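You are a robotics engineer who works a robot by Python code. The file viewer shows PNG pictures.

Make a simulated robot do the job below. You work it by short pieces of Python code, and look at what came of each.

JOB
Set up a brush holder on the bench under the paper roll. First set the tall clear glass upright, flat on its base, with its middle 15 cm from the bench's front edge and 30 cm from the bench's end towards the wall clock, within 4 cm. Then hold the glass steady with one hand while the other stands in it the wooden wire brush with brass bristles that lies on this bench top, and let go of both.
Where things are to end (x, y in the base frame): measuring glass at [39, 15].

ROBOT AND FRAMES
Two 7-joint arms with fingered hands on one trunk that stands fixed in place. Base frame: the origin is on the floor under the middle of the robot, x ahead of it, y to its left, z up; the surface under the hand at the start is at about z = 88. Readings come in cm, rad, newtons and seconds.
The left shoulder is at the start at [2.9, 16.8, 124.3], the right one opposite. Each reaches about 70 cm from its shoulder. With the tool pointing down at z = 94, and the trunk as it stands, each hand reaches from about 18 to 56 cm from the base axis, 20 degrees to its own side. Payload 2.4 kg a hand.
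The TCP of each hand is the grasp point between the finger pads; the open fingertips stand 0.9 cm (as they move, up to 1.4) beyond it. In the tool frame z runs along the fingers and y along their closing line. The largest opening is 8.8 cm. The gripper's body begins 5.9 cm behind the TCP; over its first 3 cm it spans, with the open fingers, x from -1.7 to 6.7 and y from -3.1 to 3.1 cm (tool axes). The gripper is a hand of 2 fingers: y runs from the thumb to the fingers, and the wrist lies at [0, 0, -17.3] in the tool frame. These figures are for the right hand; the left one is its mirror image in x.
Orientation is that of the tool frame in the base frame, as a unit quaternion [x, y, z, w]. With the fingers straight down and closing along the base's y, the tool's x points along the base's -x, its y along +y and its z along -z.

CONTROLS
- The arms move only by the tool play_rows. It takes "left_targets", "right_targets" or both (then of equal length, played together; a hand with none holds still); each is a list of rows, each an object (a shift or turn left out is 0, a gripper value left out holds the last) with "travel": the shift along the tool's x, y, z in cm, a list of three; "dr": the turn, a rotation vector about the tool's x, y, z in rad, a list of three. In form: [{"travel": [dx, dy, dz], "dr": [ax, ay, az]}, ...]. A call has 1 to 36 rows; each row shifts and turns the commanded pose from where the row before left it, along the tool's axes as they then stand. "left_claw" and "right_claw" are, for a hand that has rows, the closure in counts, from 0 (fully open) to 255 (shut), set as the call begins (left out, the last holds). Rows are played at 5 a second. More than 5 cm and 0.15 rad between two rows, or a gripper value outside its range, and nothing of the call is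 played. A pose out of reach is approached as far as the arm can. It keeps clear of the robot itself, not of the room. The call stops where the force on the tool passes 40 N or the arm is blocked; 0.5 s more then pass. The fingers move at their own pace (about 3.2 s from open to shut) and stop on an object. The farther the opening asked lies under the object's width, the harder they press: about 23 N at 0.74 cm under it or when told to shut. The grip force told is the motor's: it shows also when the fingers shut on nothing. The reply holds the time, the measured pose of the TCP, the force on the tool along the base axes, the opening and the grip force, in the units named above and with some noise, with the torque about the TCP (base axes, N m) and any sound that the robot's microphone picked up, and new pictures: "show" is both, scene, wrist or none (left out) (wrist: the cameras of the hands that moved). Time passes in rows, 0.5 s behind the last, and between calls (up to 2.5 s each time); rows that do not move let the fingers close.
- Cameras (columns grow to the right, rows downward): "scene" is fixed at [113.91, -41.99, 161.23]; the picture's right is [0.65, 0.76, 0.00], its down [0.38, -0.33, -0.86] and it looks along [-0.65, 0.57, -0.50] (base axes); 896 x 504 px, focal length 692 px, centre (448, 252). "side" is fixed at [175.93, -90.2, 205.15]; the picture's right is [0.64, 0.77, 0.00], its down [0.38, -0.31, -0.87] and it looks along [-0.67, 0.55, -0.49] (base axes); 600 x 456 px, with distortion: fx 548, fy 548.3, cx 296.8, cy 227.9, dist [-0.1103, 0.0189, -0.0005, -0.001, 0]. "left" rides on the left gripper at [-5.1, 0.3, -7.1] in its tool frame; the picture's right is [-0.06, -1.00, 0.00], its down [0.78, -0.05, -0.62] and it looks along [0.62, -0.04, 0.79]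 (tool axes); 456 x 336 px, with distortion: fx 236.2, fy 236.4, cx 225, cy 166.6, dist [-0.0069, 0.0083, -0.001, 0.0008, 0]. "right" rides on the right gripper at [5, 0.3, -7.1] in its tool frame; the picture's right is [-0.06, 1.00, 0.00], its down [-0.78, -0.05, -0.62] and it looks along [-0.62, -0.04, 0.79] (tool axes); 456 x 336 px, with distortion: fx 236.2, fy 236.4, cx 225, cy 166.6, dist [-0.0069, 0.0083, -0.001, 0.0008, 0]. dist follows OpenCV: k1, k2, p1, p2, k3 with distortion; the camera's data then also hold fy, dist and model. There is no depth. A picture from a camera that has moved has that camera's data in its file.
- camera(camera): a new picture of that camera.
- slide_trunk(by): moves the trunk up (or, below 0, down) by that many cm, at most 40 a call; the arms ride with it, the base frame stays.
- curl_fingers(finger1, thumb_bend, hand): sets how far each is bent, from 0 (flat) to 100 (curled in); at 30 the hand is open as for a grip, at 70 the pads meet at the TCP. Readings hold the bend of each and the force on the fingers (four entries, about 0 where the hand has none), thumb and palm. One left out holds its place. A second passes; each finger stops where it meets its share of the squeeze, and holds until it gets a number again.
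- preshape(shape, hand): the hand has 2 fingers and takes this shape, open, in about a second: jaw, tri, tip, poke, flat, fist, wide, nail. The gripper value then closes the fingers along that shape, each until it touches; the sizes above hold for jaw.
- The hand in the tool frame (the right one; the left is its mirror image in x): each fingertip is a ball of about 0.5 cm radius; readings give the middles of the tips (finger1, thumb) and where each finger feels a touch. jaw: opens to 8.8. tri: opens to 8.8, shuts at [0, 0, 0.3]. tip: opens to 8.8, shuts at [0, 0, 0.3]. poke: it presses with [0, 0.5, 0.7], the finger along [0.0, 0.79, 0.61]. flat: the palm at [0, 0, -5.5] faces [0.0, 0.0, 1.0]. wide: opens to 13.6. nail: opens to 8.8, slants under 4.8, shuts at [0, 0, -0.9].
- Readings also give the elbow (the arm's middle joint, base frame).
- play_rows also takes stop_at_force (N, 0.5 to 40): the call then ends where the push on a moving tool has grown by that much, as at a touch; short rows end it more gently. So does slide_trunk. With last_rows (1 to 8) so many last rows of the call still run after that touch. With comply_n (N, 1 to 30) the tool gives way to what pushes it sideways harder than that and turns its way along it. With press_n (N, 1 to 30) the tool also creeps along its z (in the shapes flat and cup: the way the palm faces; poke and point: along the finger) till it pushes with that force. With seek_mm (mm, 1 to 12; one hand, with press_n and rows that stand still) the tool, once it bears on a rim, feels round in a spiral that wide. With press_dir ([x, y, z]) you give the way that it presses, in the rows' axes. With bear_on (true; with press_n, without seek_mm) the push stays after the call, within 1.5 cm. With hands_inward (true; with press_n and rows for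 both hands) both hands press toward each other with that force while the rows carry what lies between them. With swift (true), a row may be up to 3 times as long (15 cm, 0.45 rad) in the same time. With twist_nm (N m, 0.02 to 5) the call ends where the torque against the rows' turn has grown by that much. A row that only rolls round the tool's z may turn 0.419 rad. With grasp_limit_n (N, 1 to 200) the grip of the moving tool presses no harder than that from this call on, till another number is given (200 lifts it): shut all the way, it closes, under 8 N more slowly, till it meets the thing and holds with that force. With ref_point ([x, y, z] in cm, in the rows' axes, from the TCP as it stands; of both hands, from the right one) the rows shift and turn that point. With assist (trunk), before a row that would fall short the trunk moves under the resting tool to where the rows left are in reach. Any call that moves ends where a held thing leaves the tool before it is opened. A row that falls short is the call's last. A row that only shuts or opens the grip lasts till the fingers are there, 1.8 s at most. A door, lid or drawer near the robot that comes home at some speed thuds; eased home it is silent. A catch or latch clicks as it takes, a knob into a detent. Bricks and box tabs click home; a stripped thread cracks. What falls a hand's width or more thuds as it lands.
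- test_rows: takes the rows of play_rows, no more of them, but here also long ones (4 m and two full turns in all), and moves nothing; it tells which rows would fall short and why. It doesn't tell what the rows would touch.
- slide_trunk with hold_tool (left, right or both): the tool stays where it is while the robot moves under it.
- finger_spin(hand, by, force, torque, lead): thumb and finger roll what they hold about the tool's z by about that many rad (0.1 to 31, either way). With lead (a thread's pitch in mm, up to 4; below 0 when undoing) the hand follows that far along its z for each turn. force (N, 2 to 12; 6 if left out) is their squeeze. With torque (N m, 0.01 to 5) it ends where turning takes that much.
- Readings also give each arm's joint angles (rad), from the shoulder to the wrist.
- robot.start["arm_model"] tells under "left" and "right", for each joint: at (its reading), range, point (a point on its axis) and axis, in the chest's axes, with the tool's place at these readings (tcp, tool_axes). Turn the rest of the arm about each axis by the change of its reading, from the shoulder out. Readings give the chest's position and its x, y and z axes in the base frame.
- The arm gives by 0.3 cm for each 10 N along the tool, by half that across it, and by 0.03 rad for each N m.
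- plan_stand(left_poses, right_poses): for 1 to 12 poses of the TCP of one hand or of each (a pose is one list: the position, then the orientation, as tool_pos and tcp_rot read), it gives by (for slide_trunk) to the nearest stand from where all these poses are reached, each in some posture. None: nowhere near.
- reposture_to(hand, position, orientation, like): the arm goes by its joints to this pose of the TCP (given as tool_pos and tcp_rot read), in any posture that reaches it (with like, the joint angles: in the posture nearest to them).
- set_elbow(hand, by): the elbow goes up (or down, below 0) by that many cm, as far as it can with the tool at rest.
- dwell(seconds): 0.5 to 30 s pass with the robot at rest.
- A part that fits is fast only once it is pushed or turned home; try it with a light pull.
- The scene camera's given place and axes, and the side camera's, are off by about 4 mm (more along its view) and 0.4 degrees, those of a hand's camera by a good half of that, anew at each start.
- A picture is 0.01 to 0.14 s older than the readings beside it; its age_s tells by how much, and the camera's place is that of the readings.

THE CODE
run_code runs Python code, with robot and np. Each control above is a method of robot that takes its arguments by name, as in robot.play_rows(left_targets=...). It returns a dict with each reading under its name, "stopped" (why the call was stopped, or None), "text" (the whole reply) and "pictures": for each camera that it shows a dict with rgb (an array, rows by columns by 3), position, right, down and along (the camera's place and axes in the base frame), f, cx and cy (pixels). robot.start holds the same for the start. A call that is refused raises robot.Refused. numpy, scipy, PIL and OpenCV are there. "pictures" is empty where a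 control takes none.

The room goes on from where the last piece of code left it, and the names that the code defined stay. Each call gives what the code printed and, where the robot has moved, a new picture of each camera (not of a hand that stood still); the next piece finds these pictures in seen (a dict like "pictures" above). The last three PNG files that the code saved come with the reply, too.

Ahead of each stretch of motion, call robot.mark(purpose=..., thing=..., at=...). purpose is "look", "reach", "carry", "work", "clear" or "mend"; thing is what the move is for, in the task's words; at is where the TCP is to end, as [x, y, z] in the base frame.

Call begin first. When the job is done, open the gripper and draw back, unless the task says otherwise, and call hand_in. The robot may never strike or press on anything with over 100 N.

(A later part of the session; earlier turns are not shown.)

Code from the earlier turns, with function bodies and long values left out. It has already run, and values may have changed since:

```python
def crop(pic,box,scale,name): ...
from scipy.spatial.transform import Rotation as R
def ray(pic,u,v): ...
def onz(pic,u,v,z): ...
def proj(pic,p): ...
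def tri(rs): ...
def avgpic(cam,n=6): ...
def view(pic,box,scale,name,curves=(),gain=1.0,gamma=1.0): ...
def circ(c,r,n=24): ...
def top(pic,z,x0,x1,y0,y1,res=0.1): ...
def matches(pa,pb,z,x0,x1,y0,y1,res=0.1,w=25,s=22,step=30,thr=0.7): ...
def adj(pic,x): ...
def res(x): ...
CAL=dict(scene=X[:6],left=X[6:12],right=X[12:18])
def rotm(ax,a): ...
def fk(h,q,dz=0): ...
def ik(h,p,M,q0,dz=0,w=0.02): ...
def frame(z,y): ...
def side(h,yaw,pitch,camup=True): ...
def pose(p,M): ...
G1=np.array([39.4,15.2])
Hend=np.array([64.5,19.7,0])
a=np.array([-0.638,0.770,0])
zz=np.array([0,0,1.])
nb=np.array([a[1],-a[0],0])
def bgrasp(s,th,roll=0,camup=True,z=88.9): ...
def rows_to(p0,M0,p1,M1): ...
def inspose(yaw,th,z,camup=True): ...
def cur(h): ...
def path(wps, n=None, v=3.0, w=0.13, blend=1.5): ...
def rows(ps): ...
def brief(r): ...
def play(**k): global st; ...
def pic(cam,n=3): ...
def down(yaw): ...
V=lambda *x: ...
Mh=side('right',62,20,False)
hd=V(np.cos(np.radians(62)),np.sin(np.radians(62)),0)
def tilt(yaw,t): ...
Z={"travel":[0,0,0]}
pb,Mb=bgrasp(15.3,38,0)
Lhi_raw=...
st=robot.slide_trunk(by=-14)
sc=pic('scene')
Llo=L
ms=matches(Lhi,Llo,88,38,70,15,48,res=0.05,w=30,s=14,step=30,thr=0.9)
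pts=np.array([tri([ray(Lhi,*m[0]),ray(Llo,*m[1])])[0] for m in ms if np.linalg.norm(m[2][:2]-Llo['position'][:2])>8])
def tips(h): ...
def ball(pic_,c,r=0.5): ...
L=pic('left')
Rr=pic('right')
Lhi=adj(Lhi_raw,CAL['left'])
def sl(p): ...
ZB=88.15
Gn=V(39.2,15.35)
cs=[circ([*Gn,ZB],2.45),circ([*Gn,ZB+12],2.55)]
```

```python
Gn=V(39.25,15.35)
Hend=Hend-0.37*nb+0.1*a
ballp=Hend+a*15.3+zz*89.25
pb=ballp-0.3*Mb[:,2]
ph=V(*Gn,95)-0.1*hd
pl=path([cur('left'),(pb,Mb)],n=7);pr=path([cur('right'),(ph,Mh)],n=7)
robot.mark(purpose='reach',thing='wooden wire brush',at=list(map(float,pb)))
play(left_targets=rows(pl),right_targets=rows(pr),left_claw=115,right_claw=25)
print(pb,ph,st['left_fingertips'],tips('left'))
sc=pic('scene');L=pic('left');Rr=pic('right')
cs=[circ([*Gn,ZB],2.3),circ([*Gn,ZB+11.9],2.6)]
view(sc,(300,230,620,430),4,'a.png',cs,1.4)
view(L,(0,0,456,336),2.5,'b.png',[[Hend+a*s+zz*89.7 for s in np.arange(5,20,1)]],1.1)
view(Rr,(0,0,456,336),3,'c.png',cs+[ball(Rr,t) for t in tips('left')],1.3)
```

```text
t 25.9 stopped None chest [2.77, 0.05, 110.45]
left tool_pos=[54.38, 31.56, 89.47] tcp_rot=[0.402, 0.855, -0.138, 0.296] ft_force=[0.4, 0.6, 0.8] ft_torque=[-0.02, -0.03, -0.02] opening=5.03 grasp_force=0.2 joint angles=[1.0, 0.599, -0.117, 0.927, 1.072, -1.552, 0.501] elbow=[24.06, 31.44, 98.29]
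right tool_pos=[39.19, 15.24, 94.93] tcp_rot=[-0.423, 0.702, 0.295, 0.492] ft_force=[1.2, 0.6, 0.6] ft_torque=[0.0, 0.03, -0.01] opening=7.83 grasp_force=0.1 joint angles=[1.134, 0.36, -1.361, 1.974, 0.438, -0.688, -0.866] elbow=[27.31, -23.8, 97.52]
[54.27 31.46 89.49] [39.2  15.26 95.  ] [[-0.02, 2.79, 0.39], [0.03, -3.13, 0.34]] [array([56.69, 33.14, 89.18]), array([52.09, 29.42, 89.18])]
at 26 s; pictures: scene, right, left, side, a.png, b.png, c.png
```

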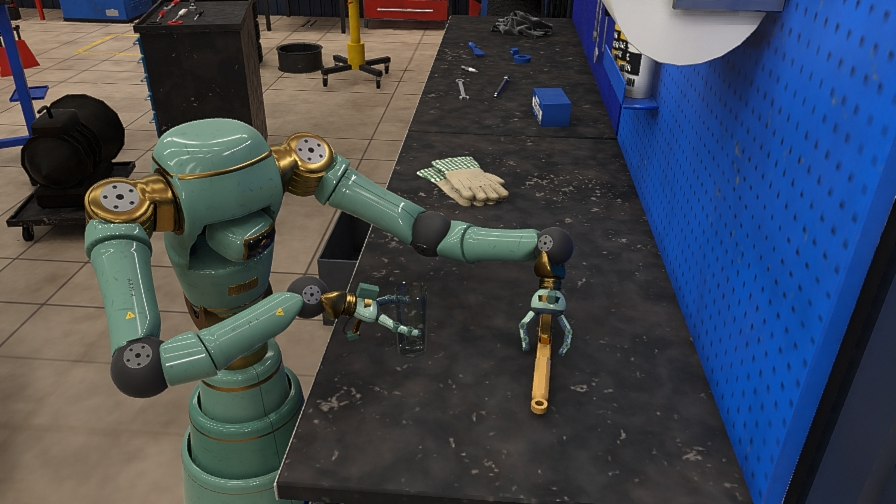

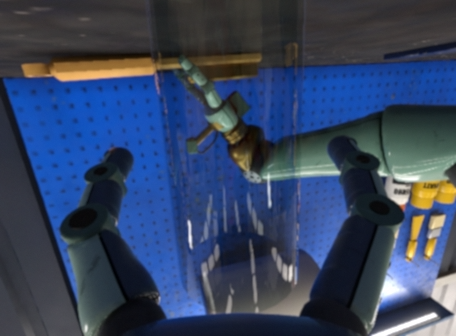

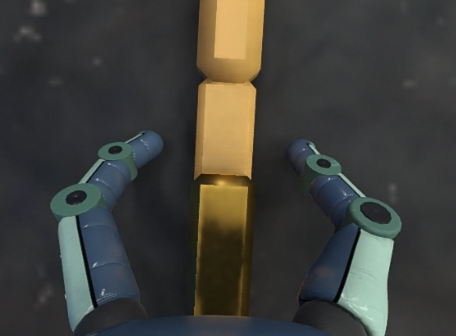

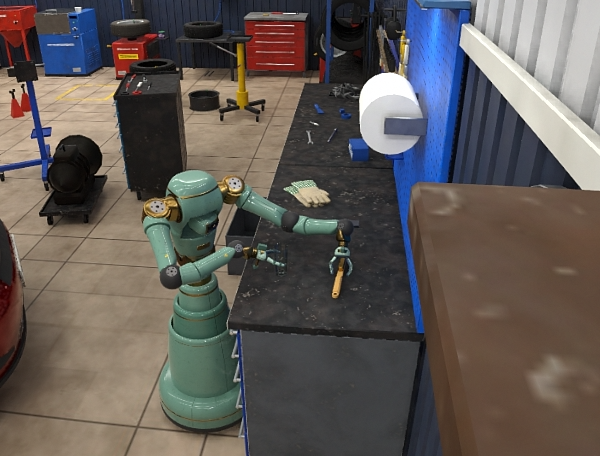

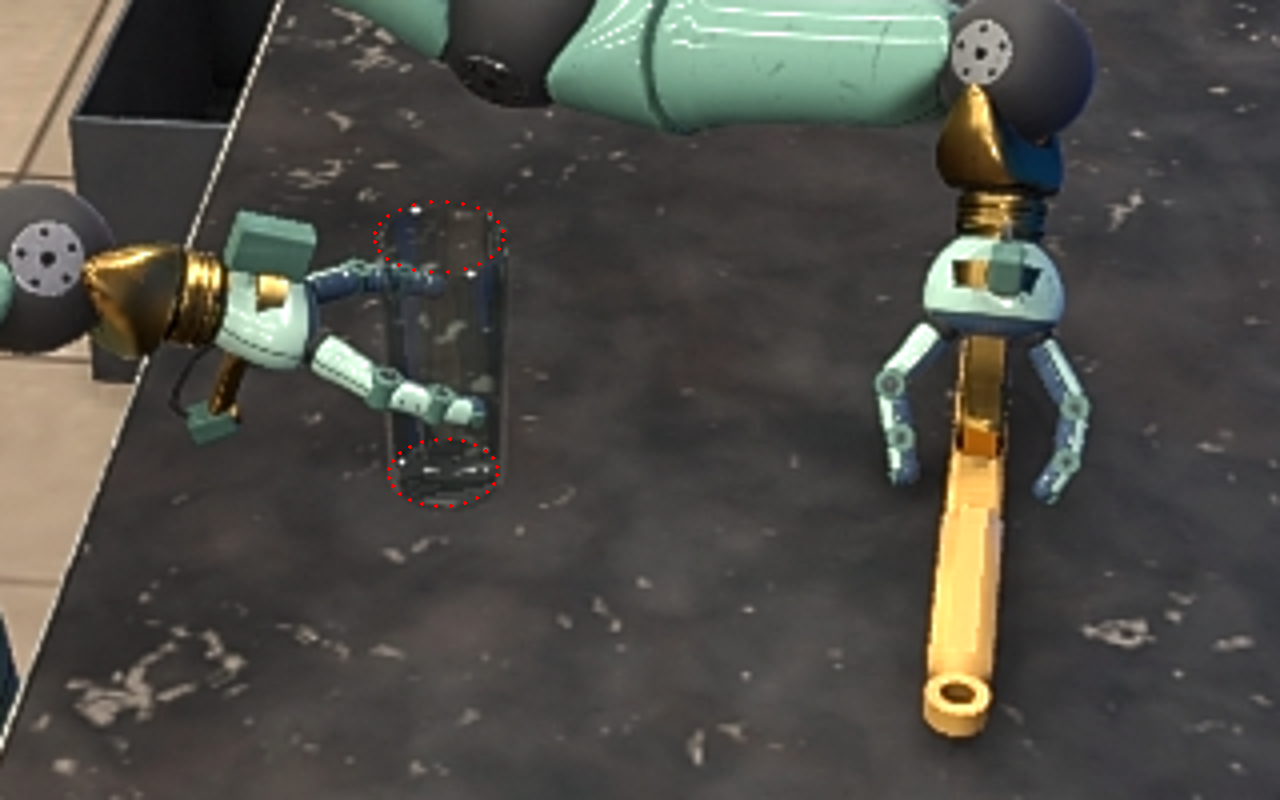

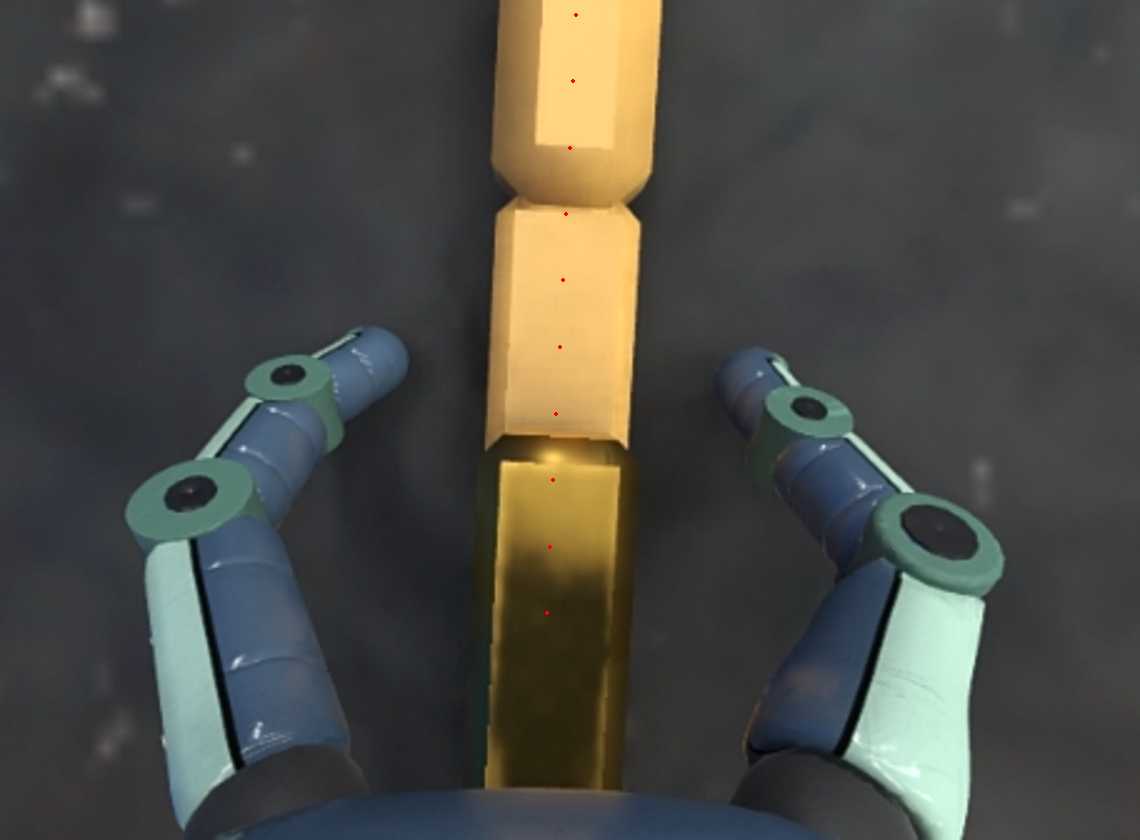

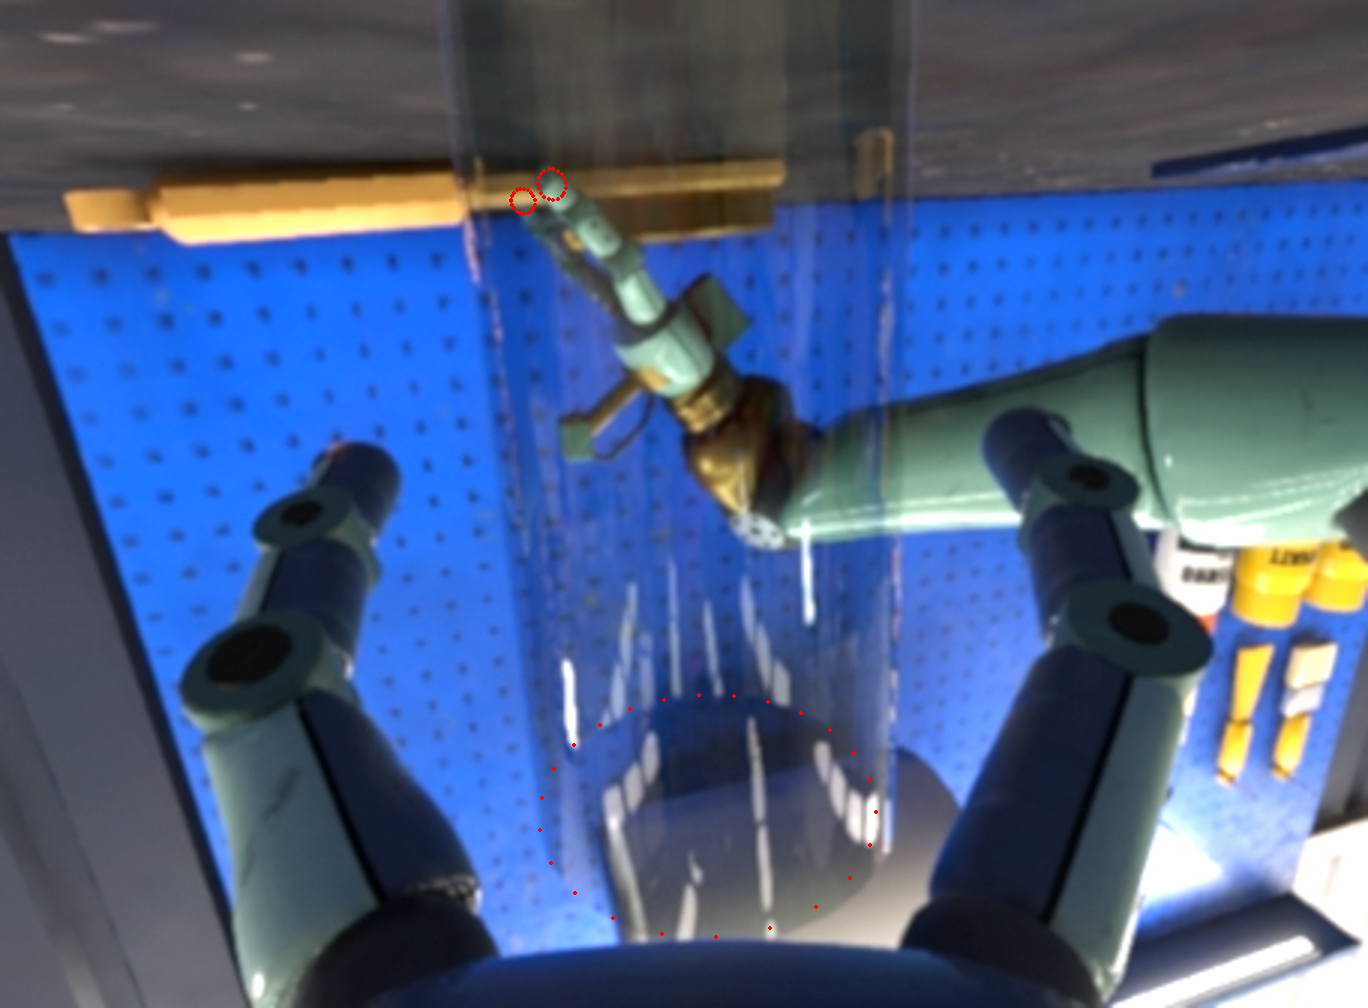

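```python
robot.mark(purpose='reach',thing='tall clear glass and wooden wire brush',at=list(map(float,pb)))
play(left_targets=[Z],right_targets=[Z],left_claw=255,right_claw=255,grasp_limit_n=12)
print({k:v for k,v in st.items() if 'mean' in k or 'finger' in k})
sc=pic('scene');L=pic('left');Rr=pic('right');Lb0=L;pb0,Mb0=cur('left')
cs=[circ([*Gn,ZB],2.3),circ([*Gn,ZB+11.9],2.6)]
view(sc,(300,230,620,430),4,'a.png',cs,1.4)
view(L,(0,0,456,336),2.5,'b.png',[[Hend+a*s+zz*89.7 for s in np.arange(5,20,1)]],1.1)
view(Rr,(0,0,456,336),3,'c.png',cs+[ball(Rr,t) for t in tips('left')],1.3)
```

```text
t 28.0 stopped None chest [2.78, 0.06, 110.44]
left tool_pos=[54.39, 31.56, 89.47] tcp_rot=[0.402, 0.855, -0.138, 0.296] ft_force=[0.2, -0.5, -0.3] ft_torque=[-0.02, 0.03, 0.02] opening=1.8 grasp_force=11.8 joint angles=[1.0, 0.599, -0.117, 0.929, 1.072, -1.552, 0.501] elbow=[24.06, 31.44, 98.29]
right tool_pos=[39.2, 15.22, 94.9] tcp_rot=[-0.423, 0.702, 0.294, 0.491] ft_force=[0.7, 0.9, 0.3] ft_torque=[0.0, 0.03, 0.0] opening=4.4 grasp_force=12.4 joint angles=[1.134, 0.361, -1.361, 1.974, 0.436, -0.689, -0.866] elbow=[27.31, -23.8, 97.52]
left_touch: [[0.02, 1.12, 0.31], [-0.07, -1.12, 0.24]]
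right_touch: [[-0.05, 2.16, 0.3], [0.0, -2.9, 0.2]]
{'left_mean force': [-0.17, -0.05, -0.16], 'left_finger forces': [11.3, 0.1, 0.1, 0.0, 11.3, 0.0], 'left_fingertips': [[-0.04, 1.36, 0.34], [-0.07, -1.44, 0.35]], 'right_mean force': [0.01, 0.08, 0.02], 'right_finger forces': [11.3, 0.0, 0.0, 0.0, 11.1, 0.0], 'right_fingertips': [[0.02, 2.41, 0.32], [0.05, -3.17, 0.38]]}
at 28 s; pictures: scene, right, left, side, a.png, b.png, c.png
```

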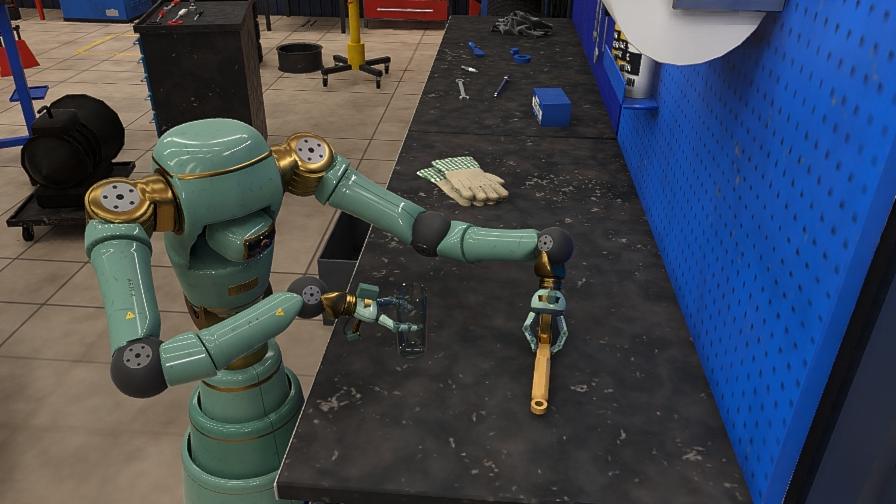

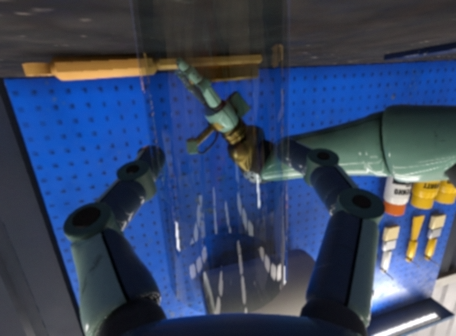

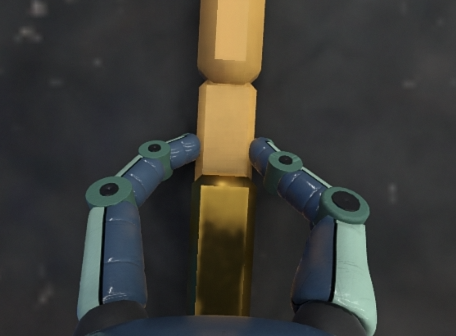

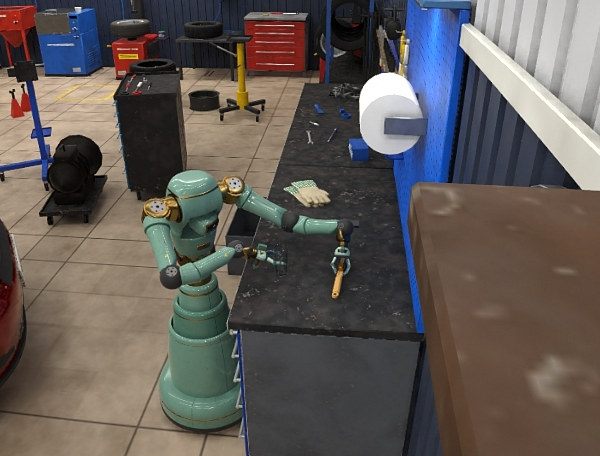

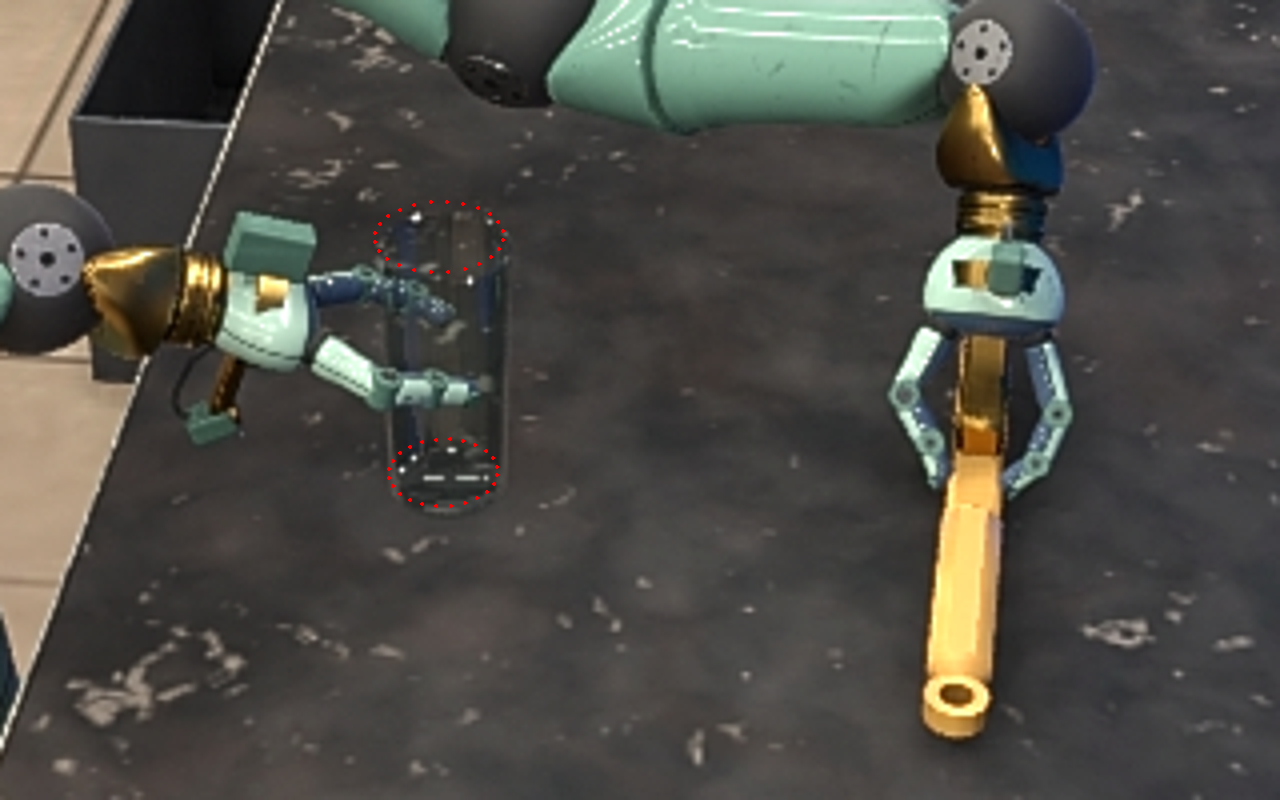

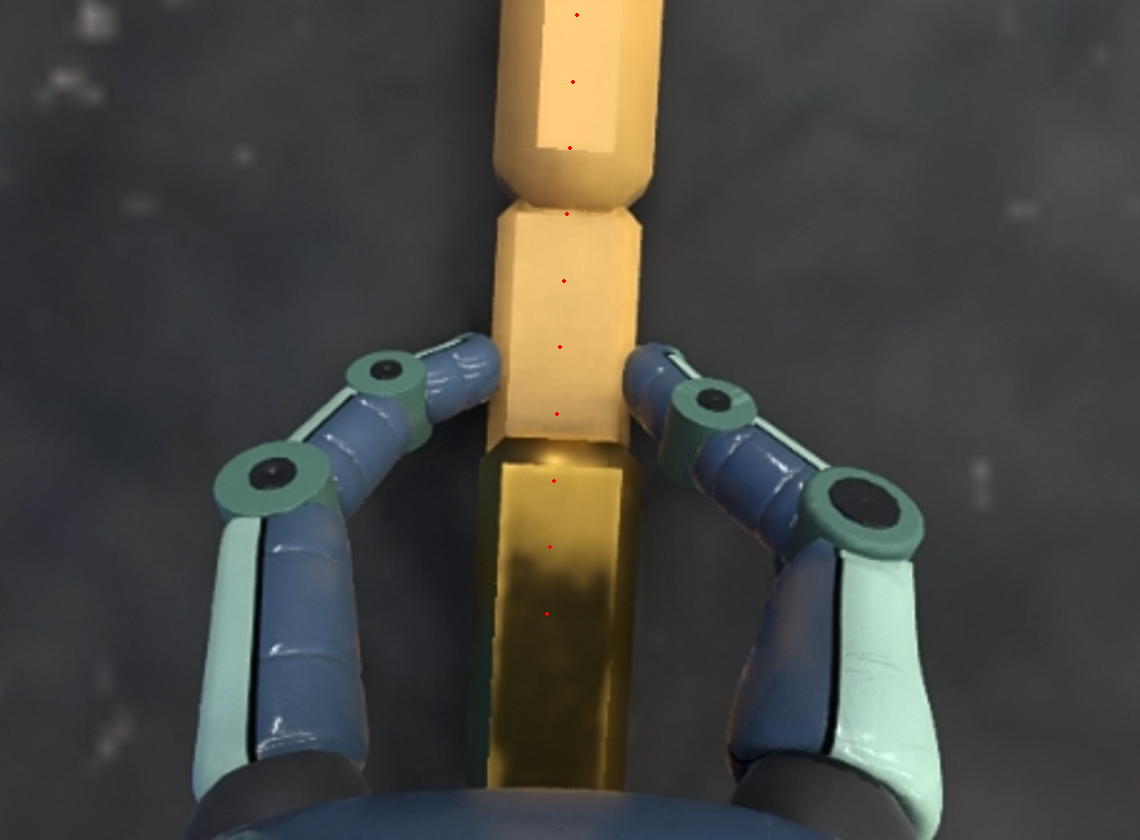

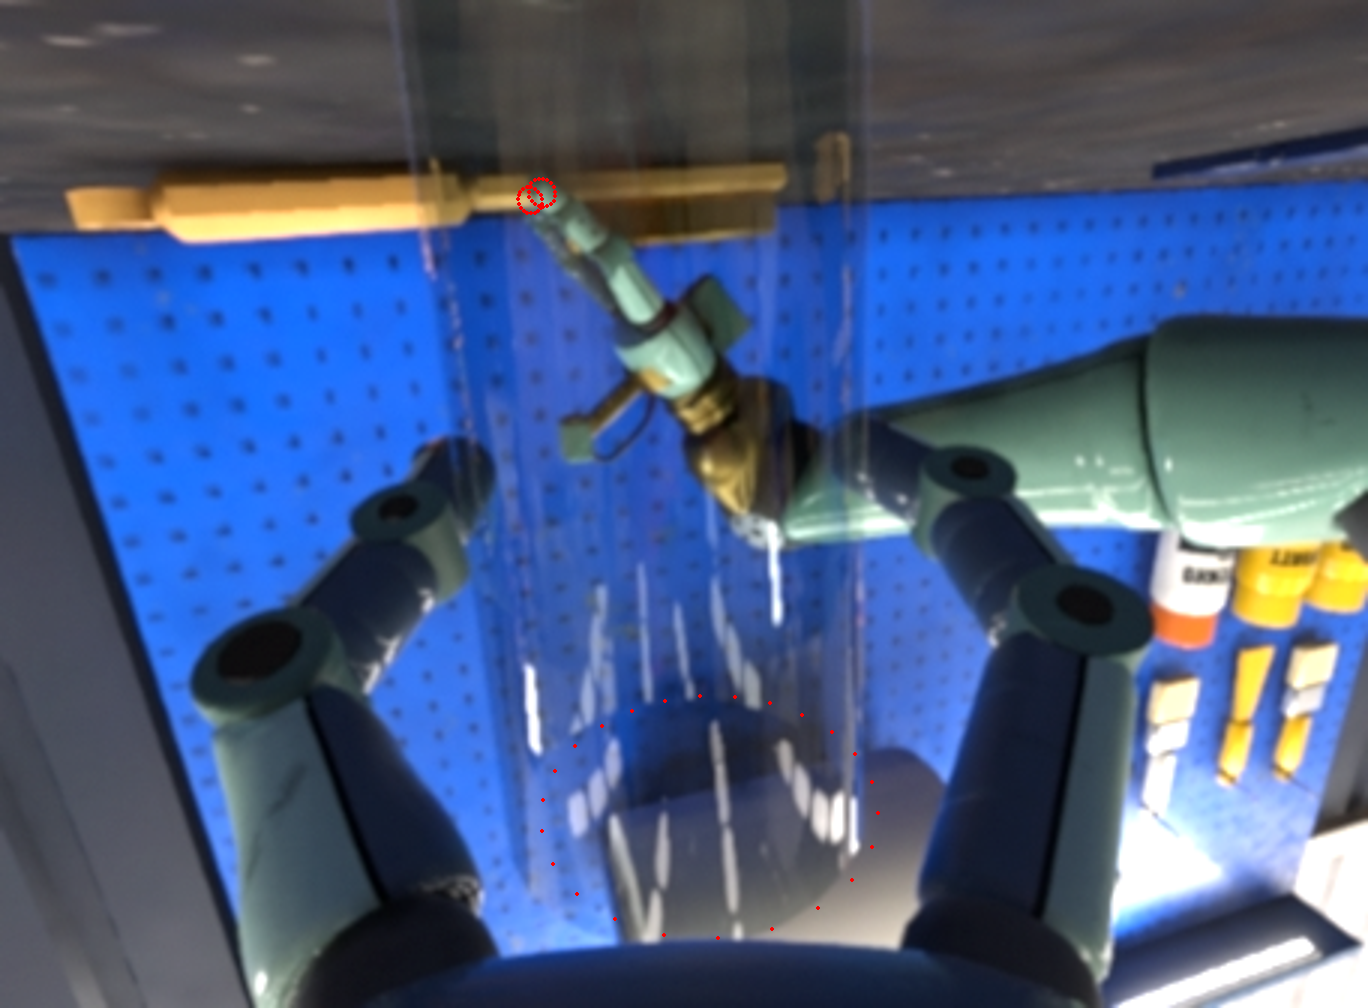

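```python
CH=np.array(st['chest position']);CA=np.array(st['chest axes']).T
Gh=V(39.6,15.17)
b_t=Mb0.T@(a-0.028*zz);b_t/=np.linalg.norm(b_t);g_t=V(-0.03,0,0.3);end_t=g_t-15.3*b_t
th=90-np.degrees(np.arccos(-b_t[2]));print(b_t,th)
def align(M,b_t,d):
    b=M@b_t;ax=np.cross(b,d);s=np.linalg.norm(ax)
    return M if s<1e-9 else rotm(ax/s,np.arctan2(s,b@d))@M
Mi=align(inspose(-45,th,0)[1],b_t,zz);pi_=V(*Gh,102.3)-Mi@end_t
rv=R.from_matrix(Mb0.T@Mi).as_rotvec();print(rv,np.linalg.norm(rv))
if rv[2]<0: rv=rv*(1-2*np.pi/np.linalg.norm(rv))
Mt=lambda u:Mb0@R.from_rotvec(rv*u).as_matrix()
W=[(pb0,Mb0),(pb0+V(-0.5,0,5),Mb0),(V(50,29,106),Mt(0.28)),(V(44.5,22.5,116),Mt(0.68)),(pi_,Mi)]
pl=path(W,v=2.2,w=0.125,blend=2.0);print(len(pl),max(np.linalg.norm(r['dr']) for r in rows(pl)))
q=np.array(st['left_joint angles'])
for p_,M_ in pl[::2]+[(pi_-V(0,0,d),Mi) for d in(0,4,8,13.5)]:
    q,e=ik('left',p_,M_,q);print(q,round(e,1),'elbow',fk('left',q)[2][3],'end',p_+M_@end_t)
print(robot.test_rows(left_targets=rows(pl+[(pi_-V(0,0,14),Mi)]))['text'])
```

```text
[ 0.8  0.  -0.6] 36.53363721954564
[-0.41  0.1   3.05] 3.0750307716903924
31 0.12409243977528252
[ 1.03  0.59 -0.12  0.87  1.07 -1.54  0.47] 0.0 elbow [24.21 31.44 99.  ] end [64.28 19.62 89.68]
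[ 1.04  0.6  -0.12  0.91  1.07 -1.58  0.51] 0.0 elbow [24.2  31.7  99.33] end [64.1  19.6  91.27]
[ 1.06  0.63 -0.12  1.02  1.09 -1.66  0.54] 0.0 elbow [ 24.12  32.33 100.1 ] end [62.96 18.98 95.01]
[ 1.06  0.67 -0.13  1.18  1.12 -1.71  0.45] 0.0 elbow [ 23.61  33.13 100.4 ] end [59.93 17.05 98.03]
[ 1.08  0.7  -0.14  1.31  1.15 -1.75  0.32] 0.0 elbow [ 23.26  33.87 100.98] end [ 56.45  15.33 100.46]
[ 1.11  0.76 -0.19  1.41  1.22 -1.76  0.19] 0.0 elbow [ 22.77  34.97 102.19] end [ 52.98  14.11 102.41]
[ 1.14  0.8  -0.21  1.51  1.27 -1.76  0.04] 0.0 elbow [ 22.39  35.66 102.98] end [ 49.69  13.14 103.3 ]
[ 1.16  0.82 -0.22  1.6   1.3  -1.76 -0.11] 0.0 elbow [ 22.18  36.05 103.48] end [ 46.7   12.52 103.51]
[ 1.19  0.84 -0.23  1.67  1.34 -1.76 -0.27] 0.0 elbow [ 22.11  36.32 104.1 ] end [ 44.12  12.42 103.59]
[ 1.22  0.85 -0.24  1.73  1.38 -1.76 -0.44] 0.0 elbow [ 22.18  36.48 104.88] end [ 42.05  12.75 103.68]
[ 1.27  0.85 -0.25  1.78  1.41 -1.76 -0.61] 0.0 elbow [ 22.35  36.54 105.69] end [ 40.52  13.39 103.78]
[ 1.28  0.85 -0.24  1.84  1.44 -1.75 -0.78] 0.0 elbow [ 22.47  36.46 105.86] end [ 39.48  13.97 103.22]
[ 1.28  0.84 -0.24  1.91  1.47 -1.74 -0.95] 0.0 elbow [ 22.59  36.33 105.77] end [ 38.96  14.47 102.47]
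[ 1.29  0.83 -0.24  1.98  1.49 -1.73 -1.12] 0.0 elbow [ 22.89  36.06 105.8 ] end [ 38.97  14.91 102.1 ]
[ 1.3   0.81 -0.24  2.02  1.52 -1.73 -1.28] 0.0 elbow [ 23.32  35.68 105.96] end [ 39.37  15.14 102.17]
[ 1.31  0.8  -0.25  2.04  1.53 -1.73 -1.34] 0.0 elbow [ 23.5   35.52 106.05] end [ 39.6   15.17 102.3 ]
[ 1.31  0.8  -0.25  2.04  1.53 -1.73 -1.34] 0.0 elbow [ 23.5   35.52 106.05] end [ 39.6   15.17 102.3 ]
[ 1.12  0.83 -0.2   2.14  1.49 -1.65 -1.37] 0.0 elbow [ 21.7   36.32 103.04] end [39.6  15.17 98.3 ]
[ 0.93  0.86 -0.15  2.21  1.43 -1.56 -1.42] 0.0 elbow [ 19.57  36.84 100.26] end [39.6  15.17 94.3 ]
[ 0.67  0.86 -0.09  2.27  1.34 -1.45 -1.5 ] 0.0 elbow [16.34 37.04 96.89] end [39.6  15.17 88.8 ]
every row is in reach
left fingertips at the last pose, as now bent (base frame): [[38.6, 14.2, 103.6], [40.5, 16.1, 103.6]]
at 28 s; pictures: scene, side
```

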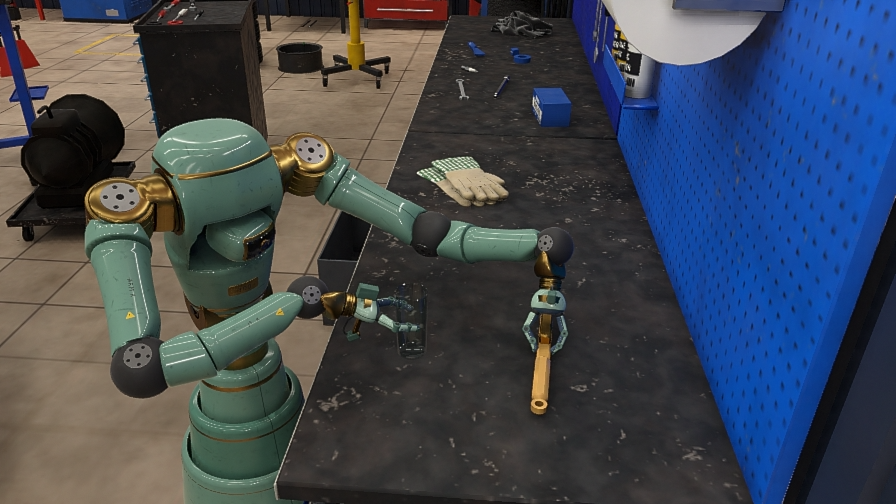

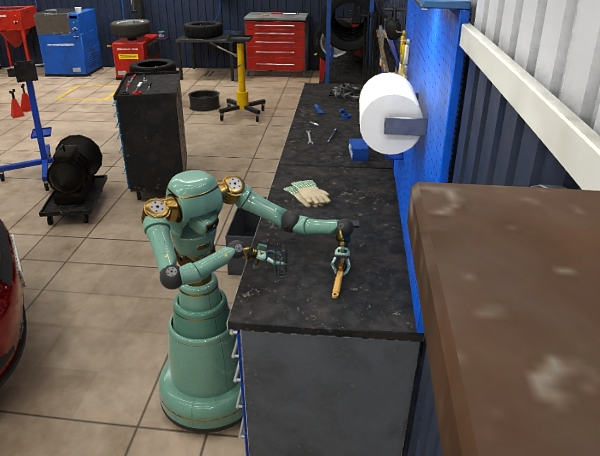

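```python
pi_=V(*Gh,102.1)-Mi@end_t
W=[(pb0,Mb0),(pb0+V(-0.5,0,5),Mb0),(V(50,29.5,106.5),Mt(0.26)),(V(44.8,23.5,117),Mt(0.62)),(pi_+V(0.8,1.2,1.3),Mt(0.95)),(pi_,Mi)]
pl=path(W,v=2.2,w=0.125,blend=1.8);print(len(pl),np.array([p_+M_@end_t for p_,M_ in pl[12::2]]))
t=robot.test_rows(left_targets=rows(pl))['text'];print(t)
if t.startswith('every'):
    robot.mark(purpose='carry',thing='wooden wire brush',at=list(map(float,pi_)))
    play(left_targets=[Z]+rows(pl),left_claw=255,grasp_limit_n=20)
def bl():
    p,M=cur('left');return [p+M@(end_t+b_t*s) for s in np.arange(0,26.1,1)]
def look():
    global sc,L,Rr
    sc=pic('scene');L=pic('left');Rr=pic('right')
    cs=[circ([*Gh,ZB],2.3),circ([*Gh,ZB+11.9],2.6),bl()]
    view(sc,(310,80,510,370),3.6,'a.png',cs,1.4)
    view(L,(0,0,456,336),2.5,'b.png',cs,1.1)
    view(Rr,(0,0,456,336),3,'c.png',cs,1.3)
look()
```

```text
31 [[ 49.37  13.3  104.63]
 [ 46.32  12.64 105.16]
 [ 43.69  12.49 105.57]
 [ 41.55  12.79 105.96]
 [ 40.    13.26 105.64]
 [ 39.07  13.78 104.59]
 [ 38.7   14.38 103.83]
 [ 38.87  14.92 103.45]
 [ 39.37  15.17 102.68]
 [ 39.6   15.17 102.1 ]]
every row is in reach
left fingertips at the last pose, as now bent (base frame): [[38.7, 14.2, 117.4], [40.6, 16.1, 117.4]]
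t 34.5 stopped None chest [2.75, 0.05, 110.4]
left tool_pos=[39.56, 15.26, 117.55] tcp_rot=[0.824, -0.343, 0.417, 0.174] ft_force=[-0.5, 0.2, -1.7] ft_torque=[0.01, 0.04, 0.01] opening=1.78 grasp_force=19.9 joint angles=[1.33, 0.841, -0.29, 2.053, 1.56, -1.679, -1.325] elbow=[22.65, 36.52, 106.5]
right tool_pos=[39.19, 15.22, 94.9] tcp_rot=[-0.423, 0.702, 0.294, 0.491] ft_force=[0.4, 0.4, 0.2] ft_torque=[0.0, 0.0, -0.01] opening=4.39 grasp_force=11.8 joint angles=[1.136, 0.36, -1.361, 1.972, 0.438, -0.689, -0.866] elbow=[27.31, -23.8, 97.52]
left_touch: [[0.01, 1.13, 0.35], [-0.02, -1.13, 0.25]]
right_touch: [[0.01, 2.12, 0.3], [-0.04, -2.91, 0.28]]
at 35 s; pictures: scene, left, side, a.png, b.png, c.png
```

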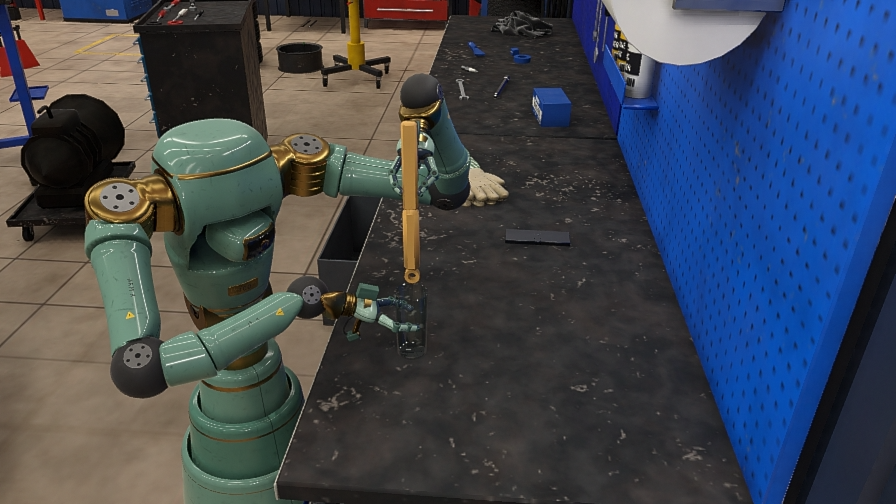

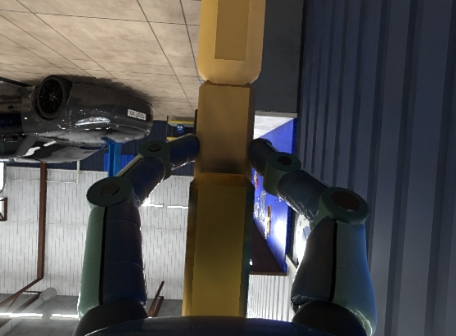

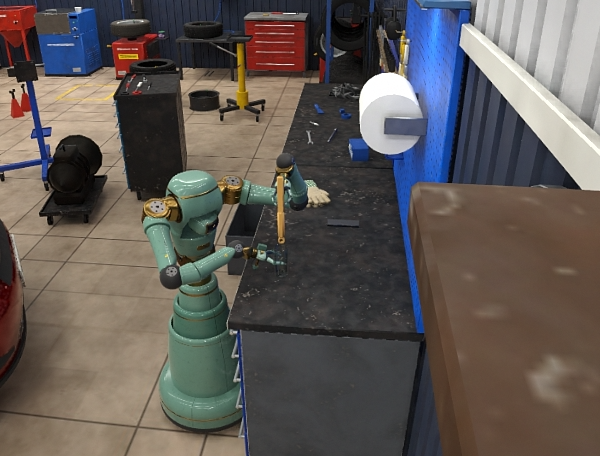

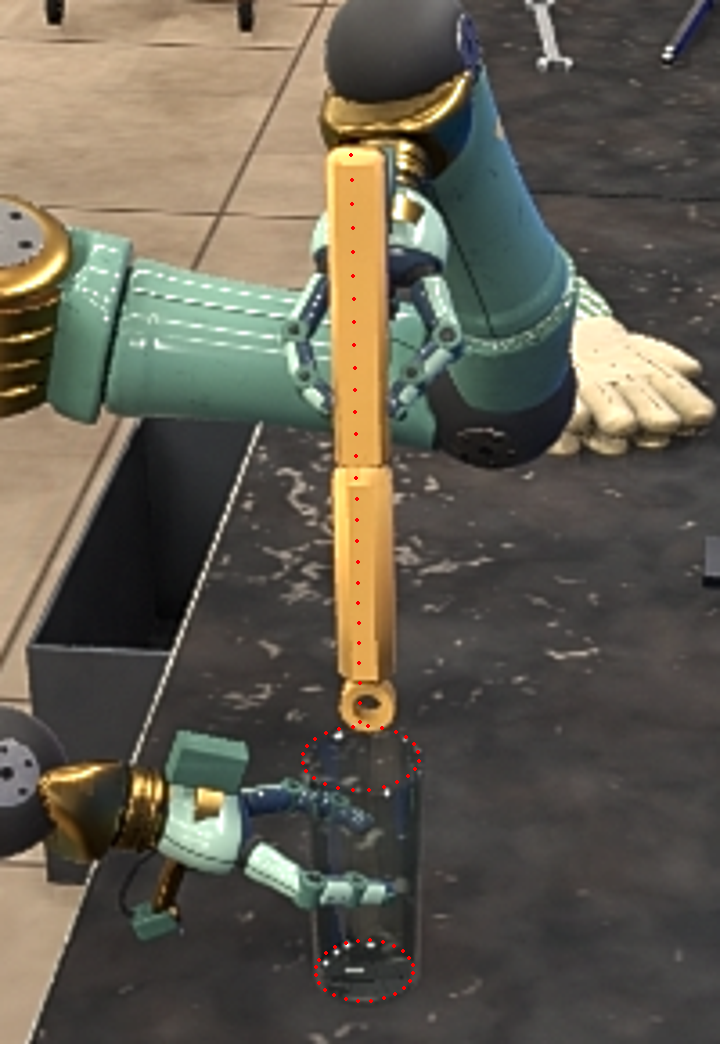

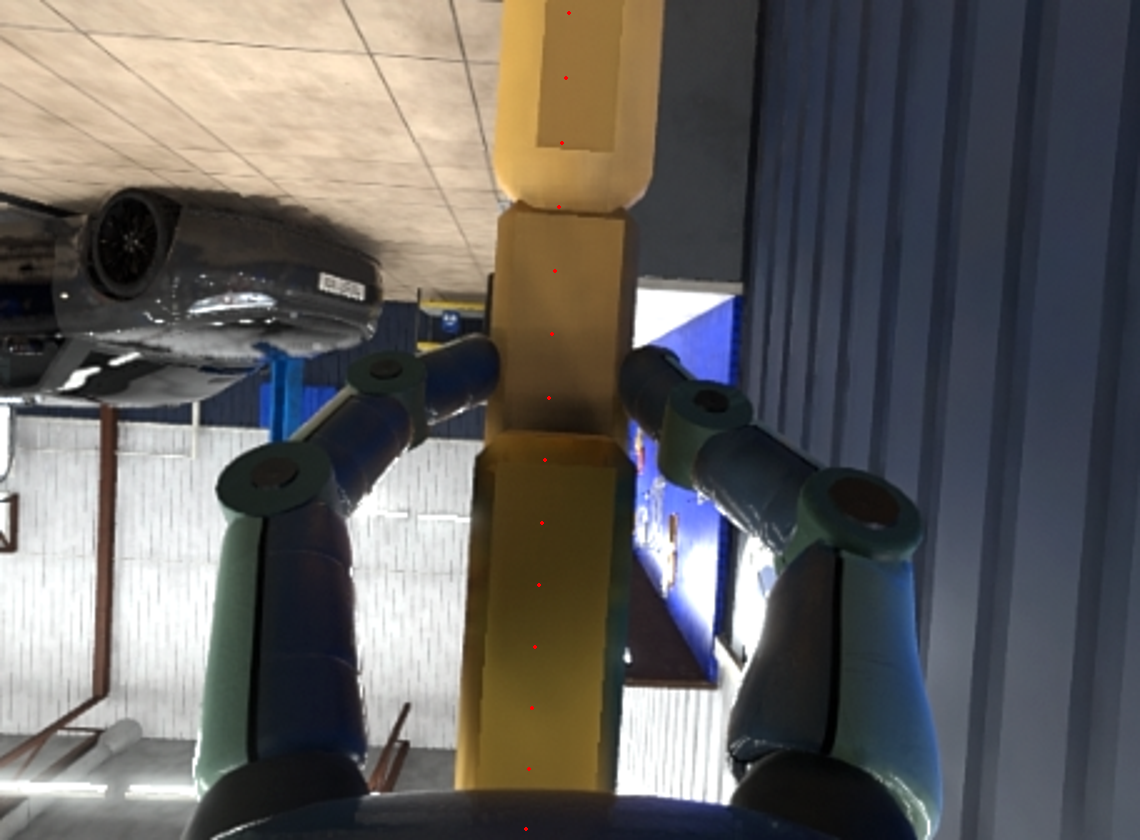

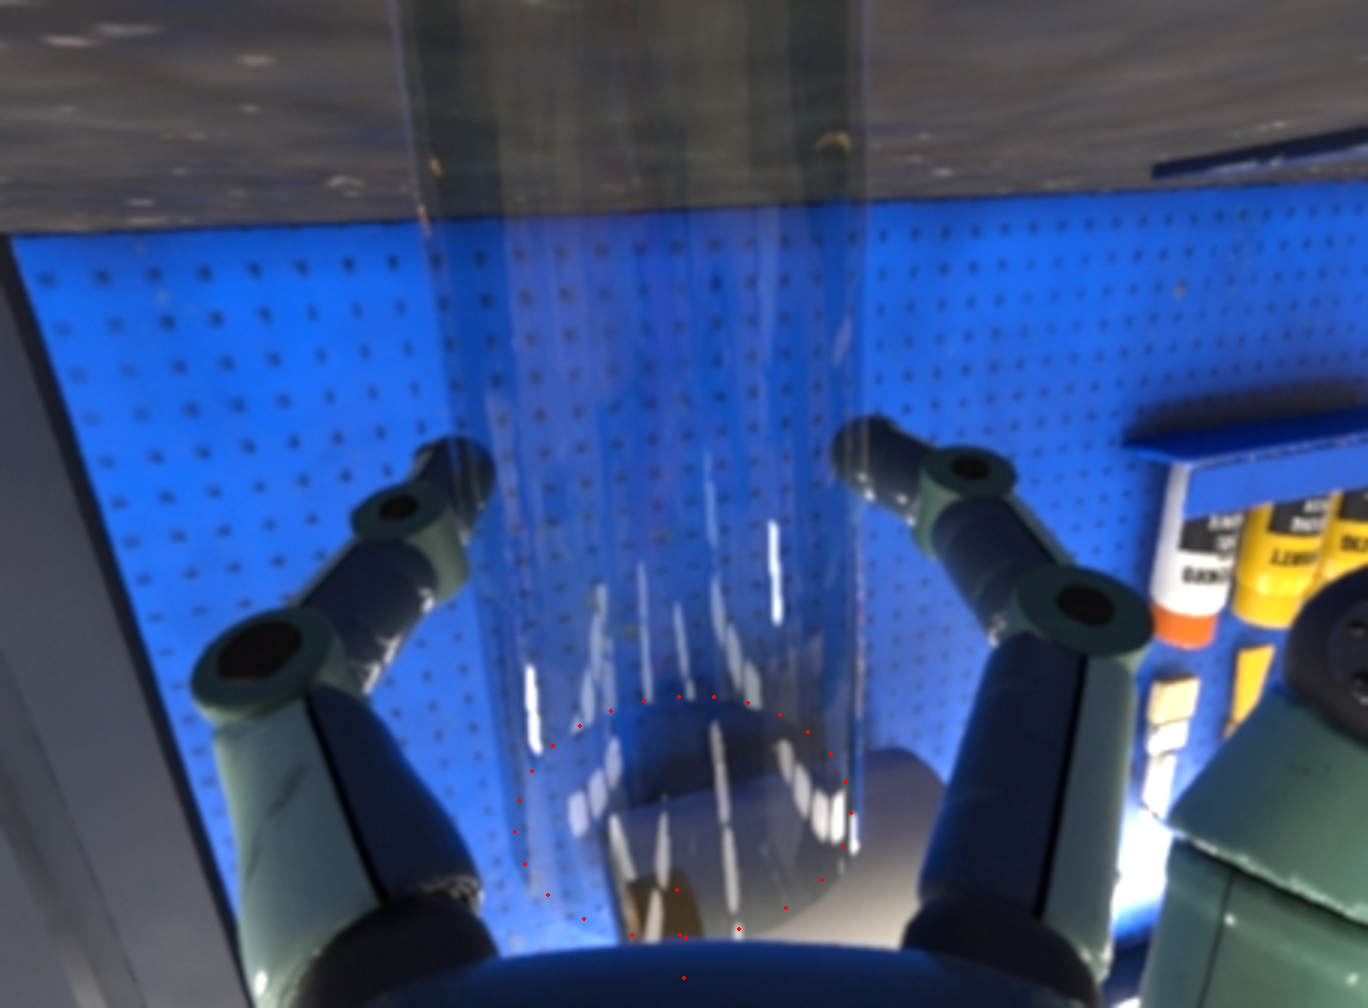

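```python
p0,M0=cur('left')
e_act=p0+M0@end_t+V(0.42,0.08,0)
end_t=M0.T@(e_act-p0);b_t=(g_t-end_t)/np.linalg.norm(g_t-end_t)
h45=V(1,-1,0)/2**.5
def bp(off,z,lean):
    l=np.radians(lean);M=align(M0,b_t,zz*np.cos(l)+h45*np.sin(l));return V(*Gh,z)+off*h45-M@end_t,M
zs=np.r_[np.linspace(e_act[2],89.5,27),np.arange(89.3,88.0,-0.17)]
Ms=[(p0,M0)]
d0=e_act-V(*Gh,e_act[2])
for z in zs[1:]:
    u=np.clip((97-z)/7.5,0,1);u=u*u*(3-2*u)
    p_,M_=bp(-0.55*u,z,7.2*u)
    k=np.clip((z-100.4)/(e_act[2]-100.4),0,1)
    Mk=M_@R.from_rotvec(k*R.from_matrix(M_.T@M0).as_rotvec()).as_matrix()
    Ms.append((p_+M_@end_t+k*d0-Mk@end_t,Mk))
rs=rows(Ms);t=robot.test_rows(left_targets=rs)['text'];print(len(rs),e_act,t)
if t.startswith('every'):
    robot.mark(purpose='carry',thing='wooden wire brush',at=list(map(float,bp(-0.55,88.6,7.2)[0])))
    play(left_targets=rs,stop_at_force=3)
    print(bl()[0])
    look()
```

```text
34 [ 40.18  15.13 102.05] every row is in reach
left fingertips at the last pose, as now bent (base frame): [[39.4, 13.3, 103.4], [41.2, 15.2, 103.4]]
t 42.1 stopped stopped in row 34 (left hand): the force on the tool changed by as much as was asked; the commanded pose now lies on the row's line, as far along as the tool got chest [2.72, 0.04, 110.4]
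left tool_pos=[40.2, 14.33, 103.84] tcp_rot=[0.855, -0.35, 0.349, 0.157] ft_force=[-0.6, 0.7, 1.6] ft_torque=[0.01, -0.01, -0.02] opening=1.8 grasp_force=20.1 joint angles=[0.902, 0.913, -0.347, 2.213, 1.375, -1.497, -1.395] elbow=[18.78, 37.51, 100.06]
right tool_pos=[39.19, 15.21, 94.9] tcp_rot=[-0.423, 0.702, 0.294, 0.491] ft_force=[0.5, 0.2, 0.2] ft_torque=[0.0, 0.0, -0.01] opening=4.39 grasp_force=12.2 joint angles=[1.136, 0.36, -1.361, 1.972, 0.44, -0.688, -0.866] elbow=[27.31, -23.8, 97.52]
left_touch: [[-0.01, 1.13, 0.25], [0.04, -1.04, 0.21]]
right_touch: [[0.04, 2.2, 0.33], [0.03, -2.93, 0.31]]
[38.9  15.62 88.43]
at 42 s; pictures: scene, left, side, a.png, b.png, c.png
```

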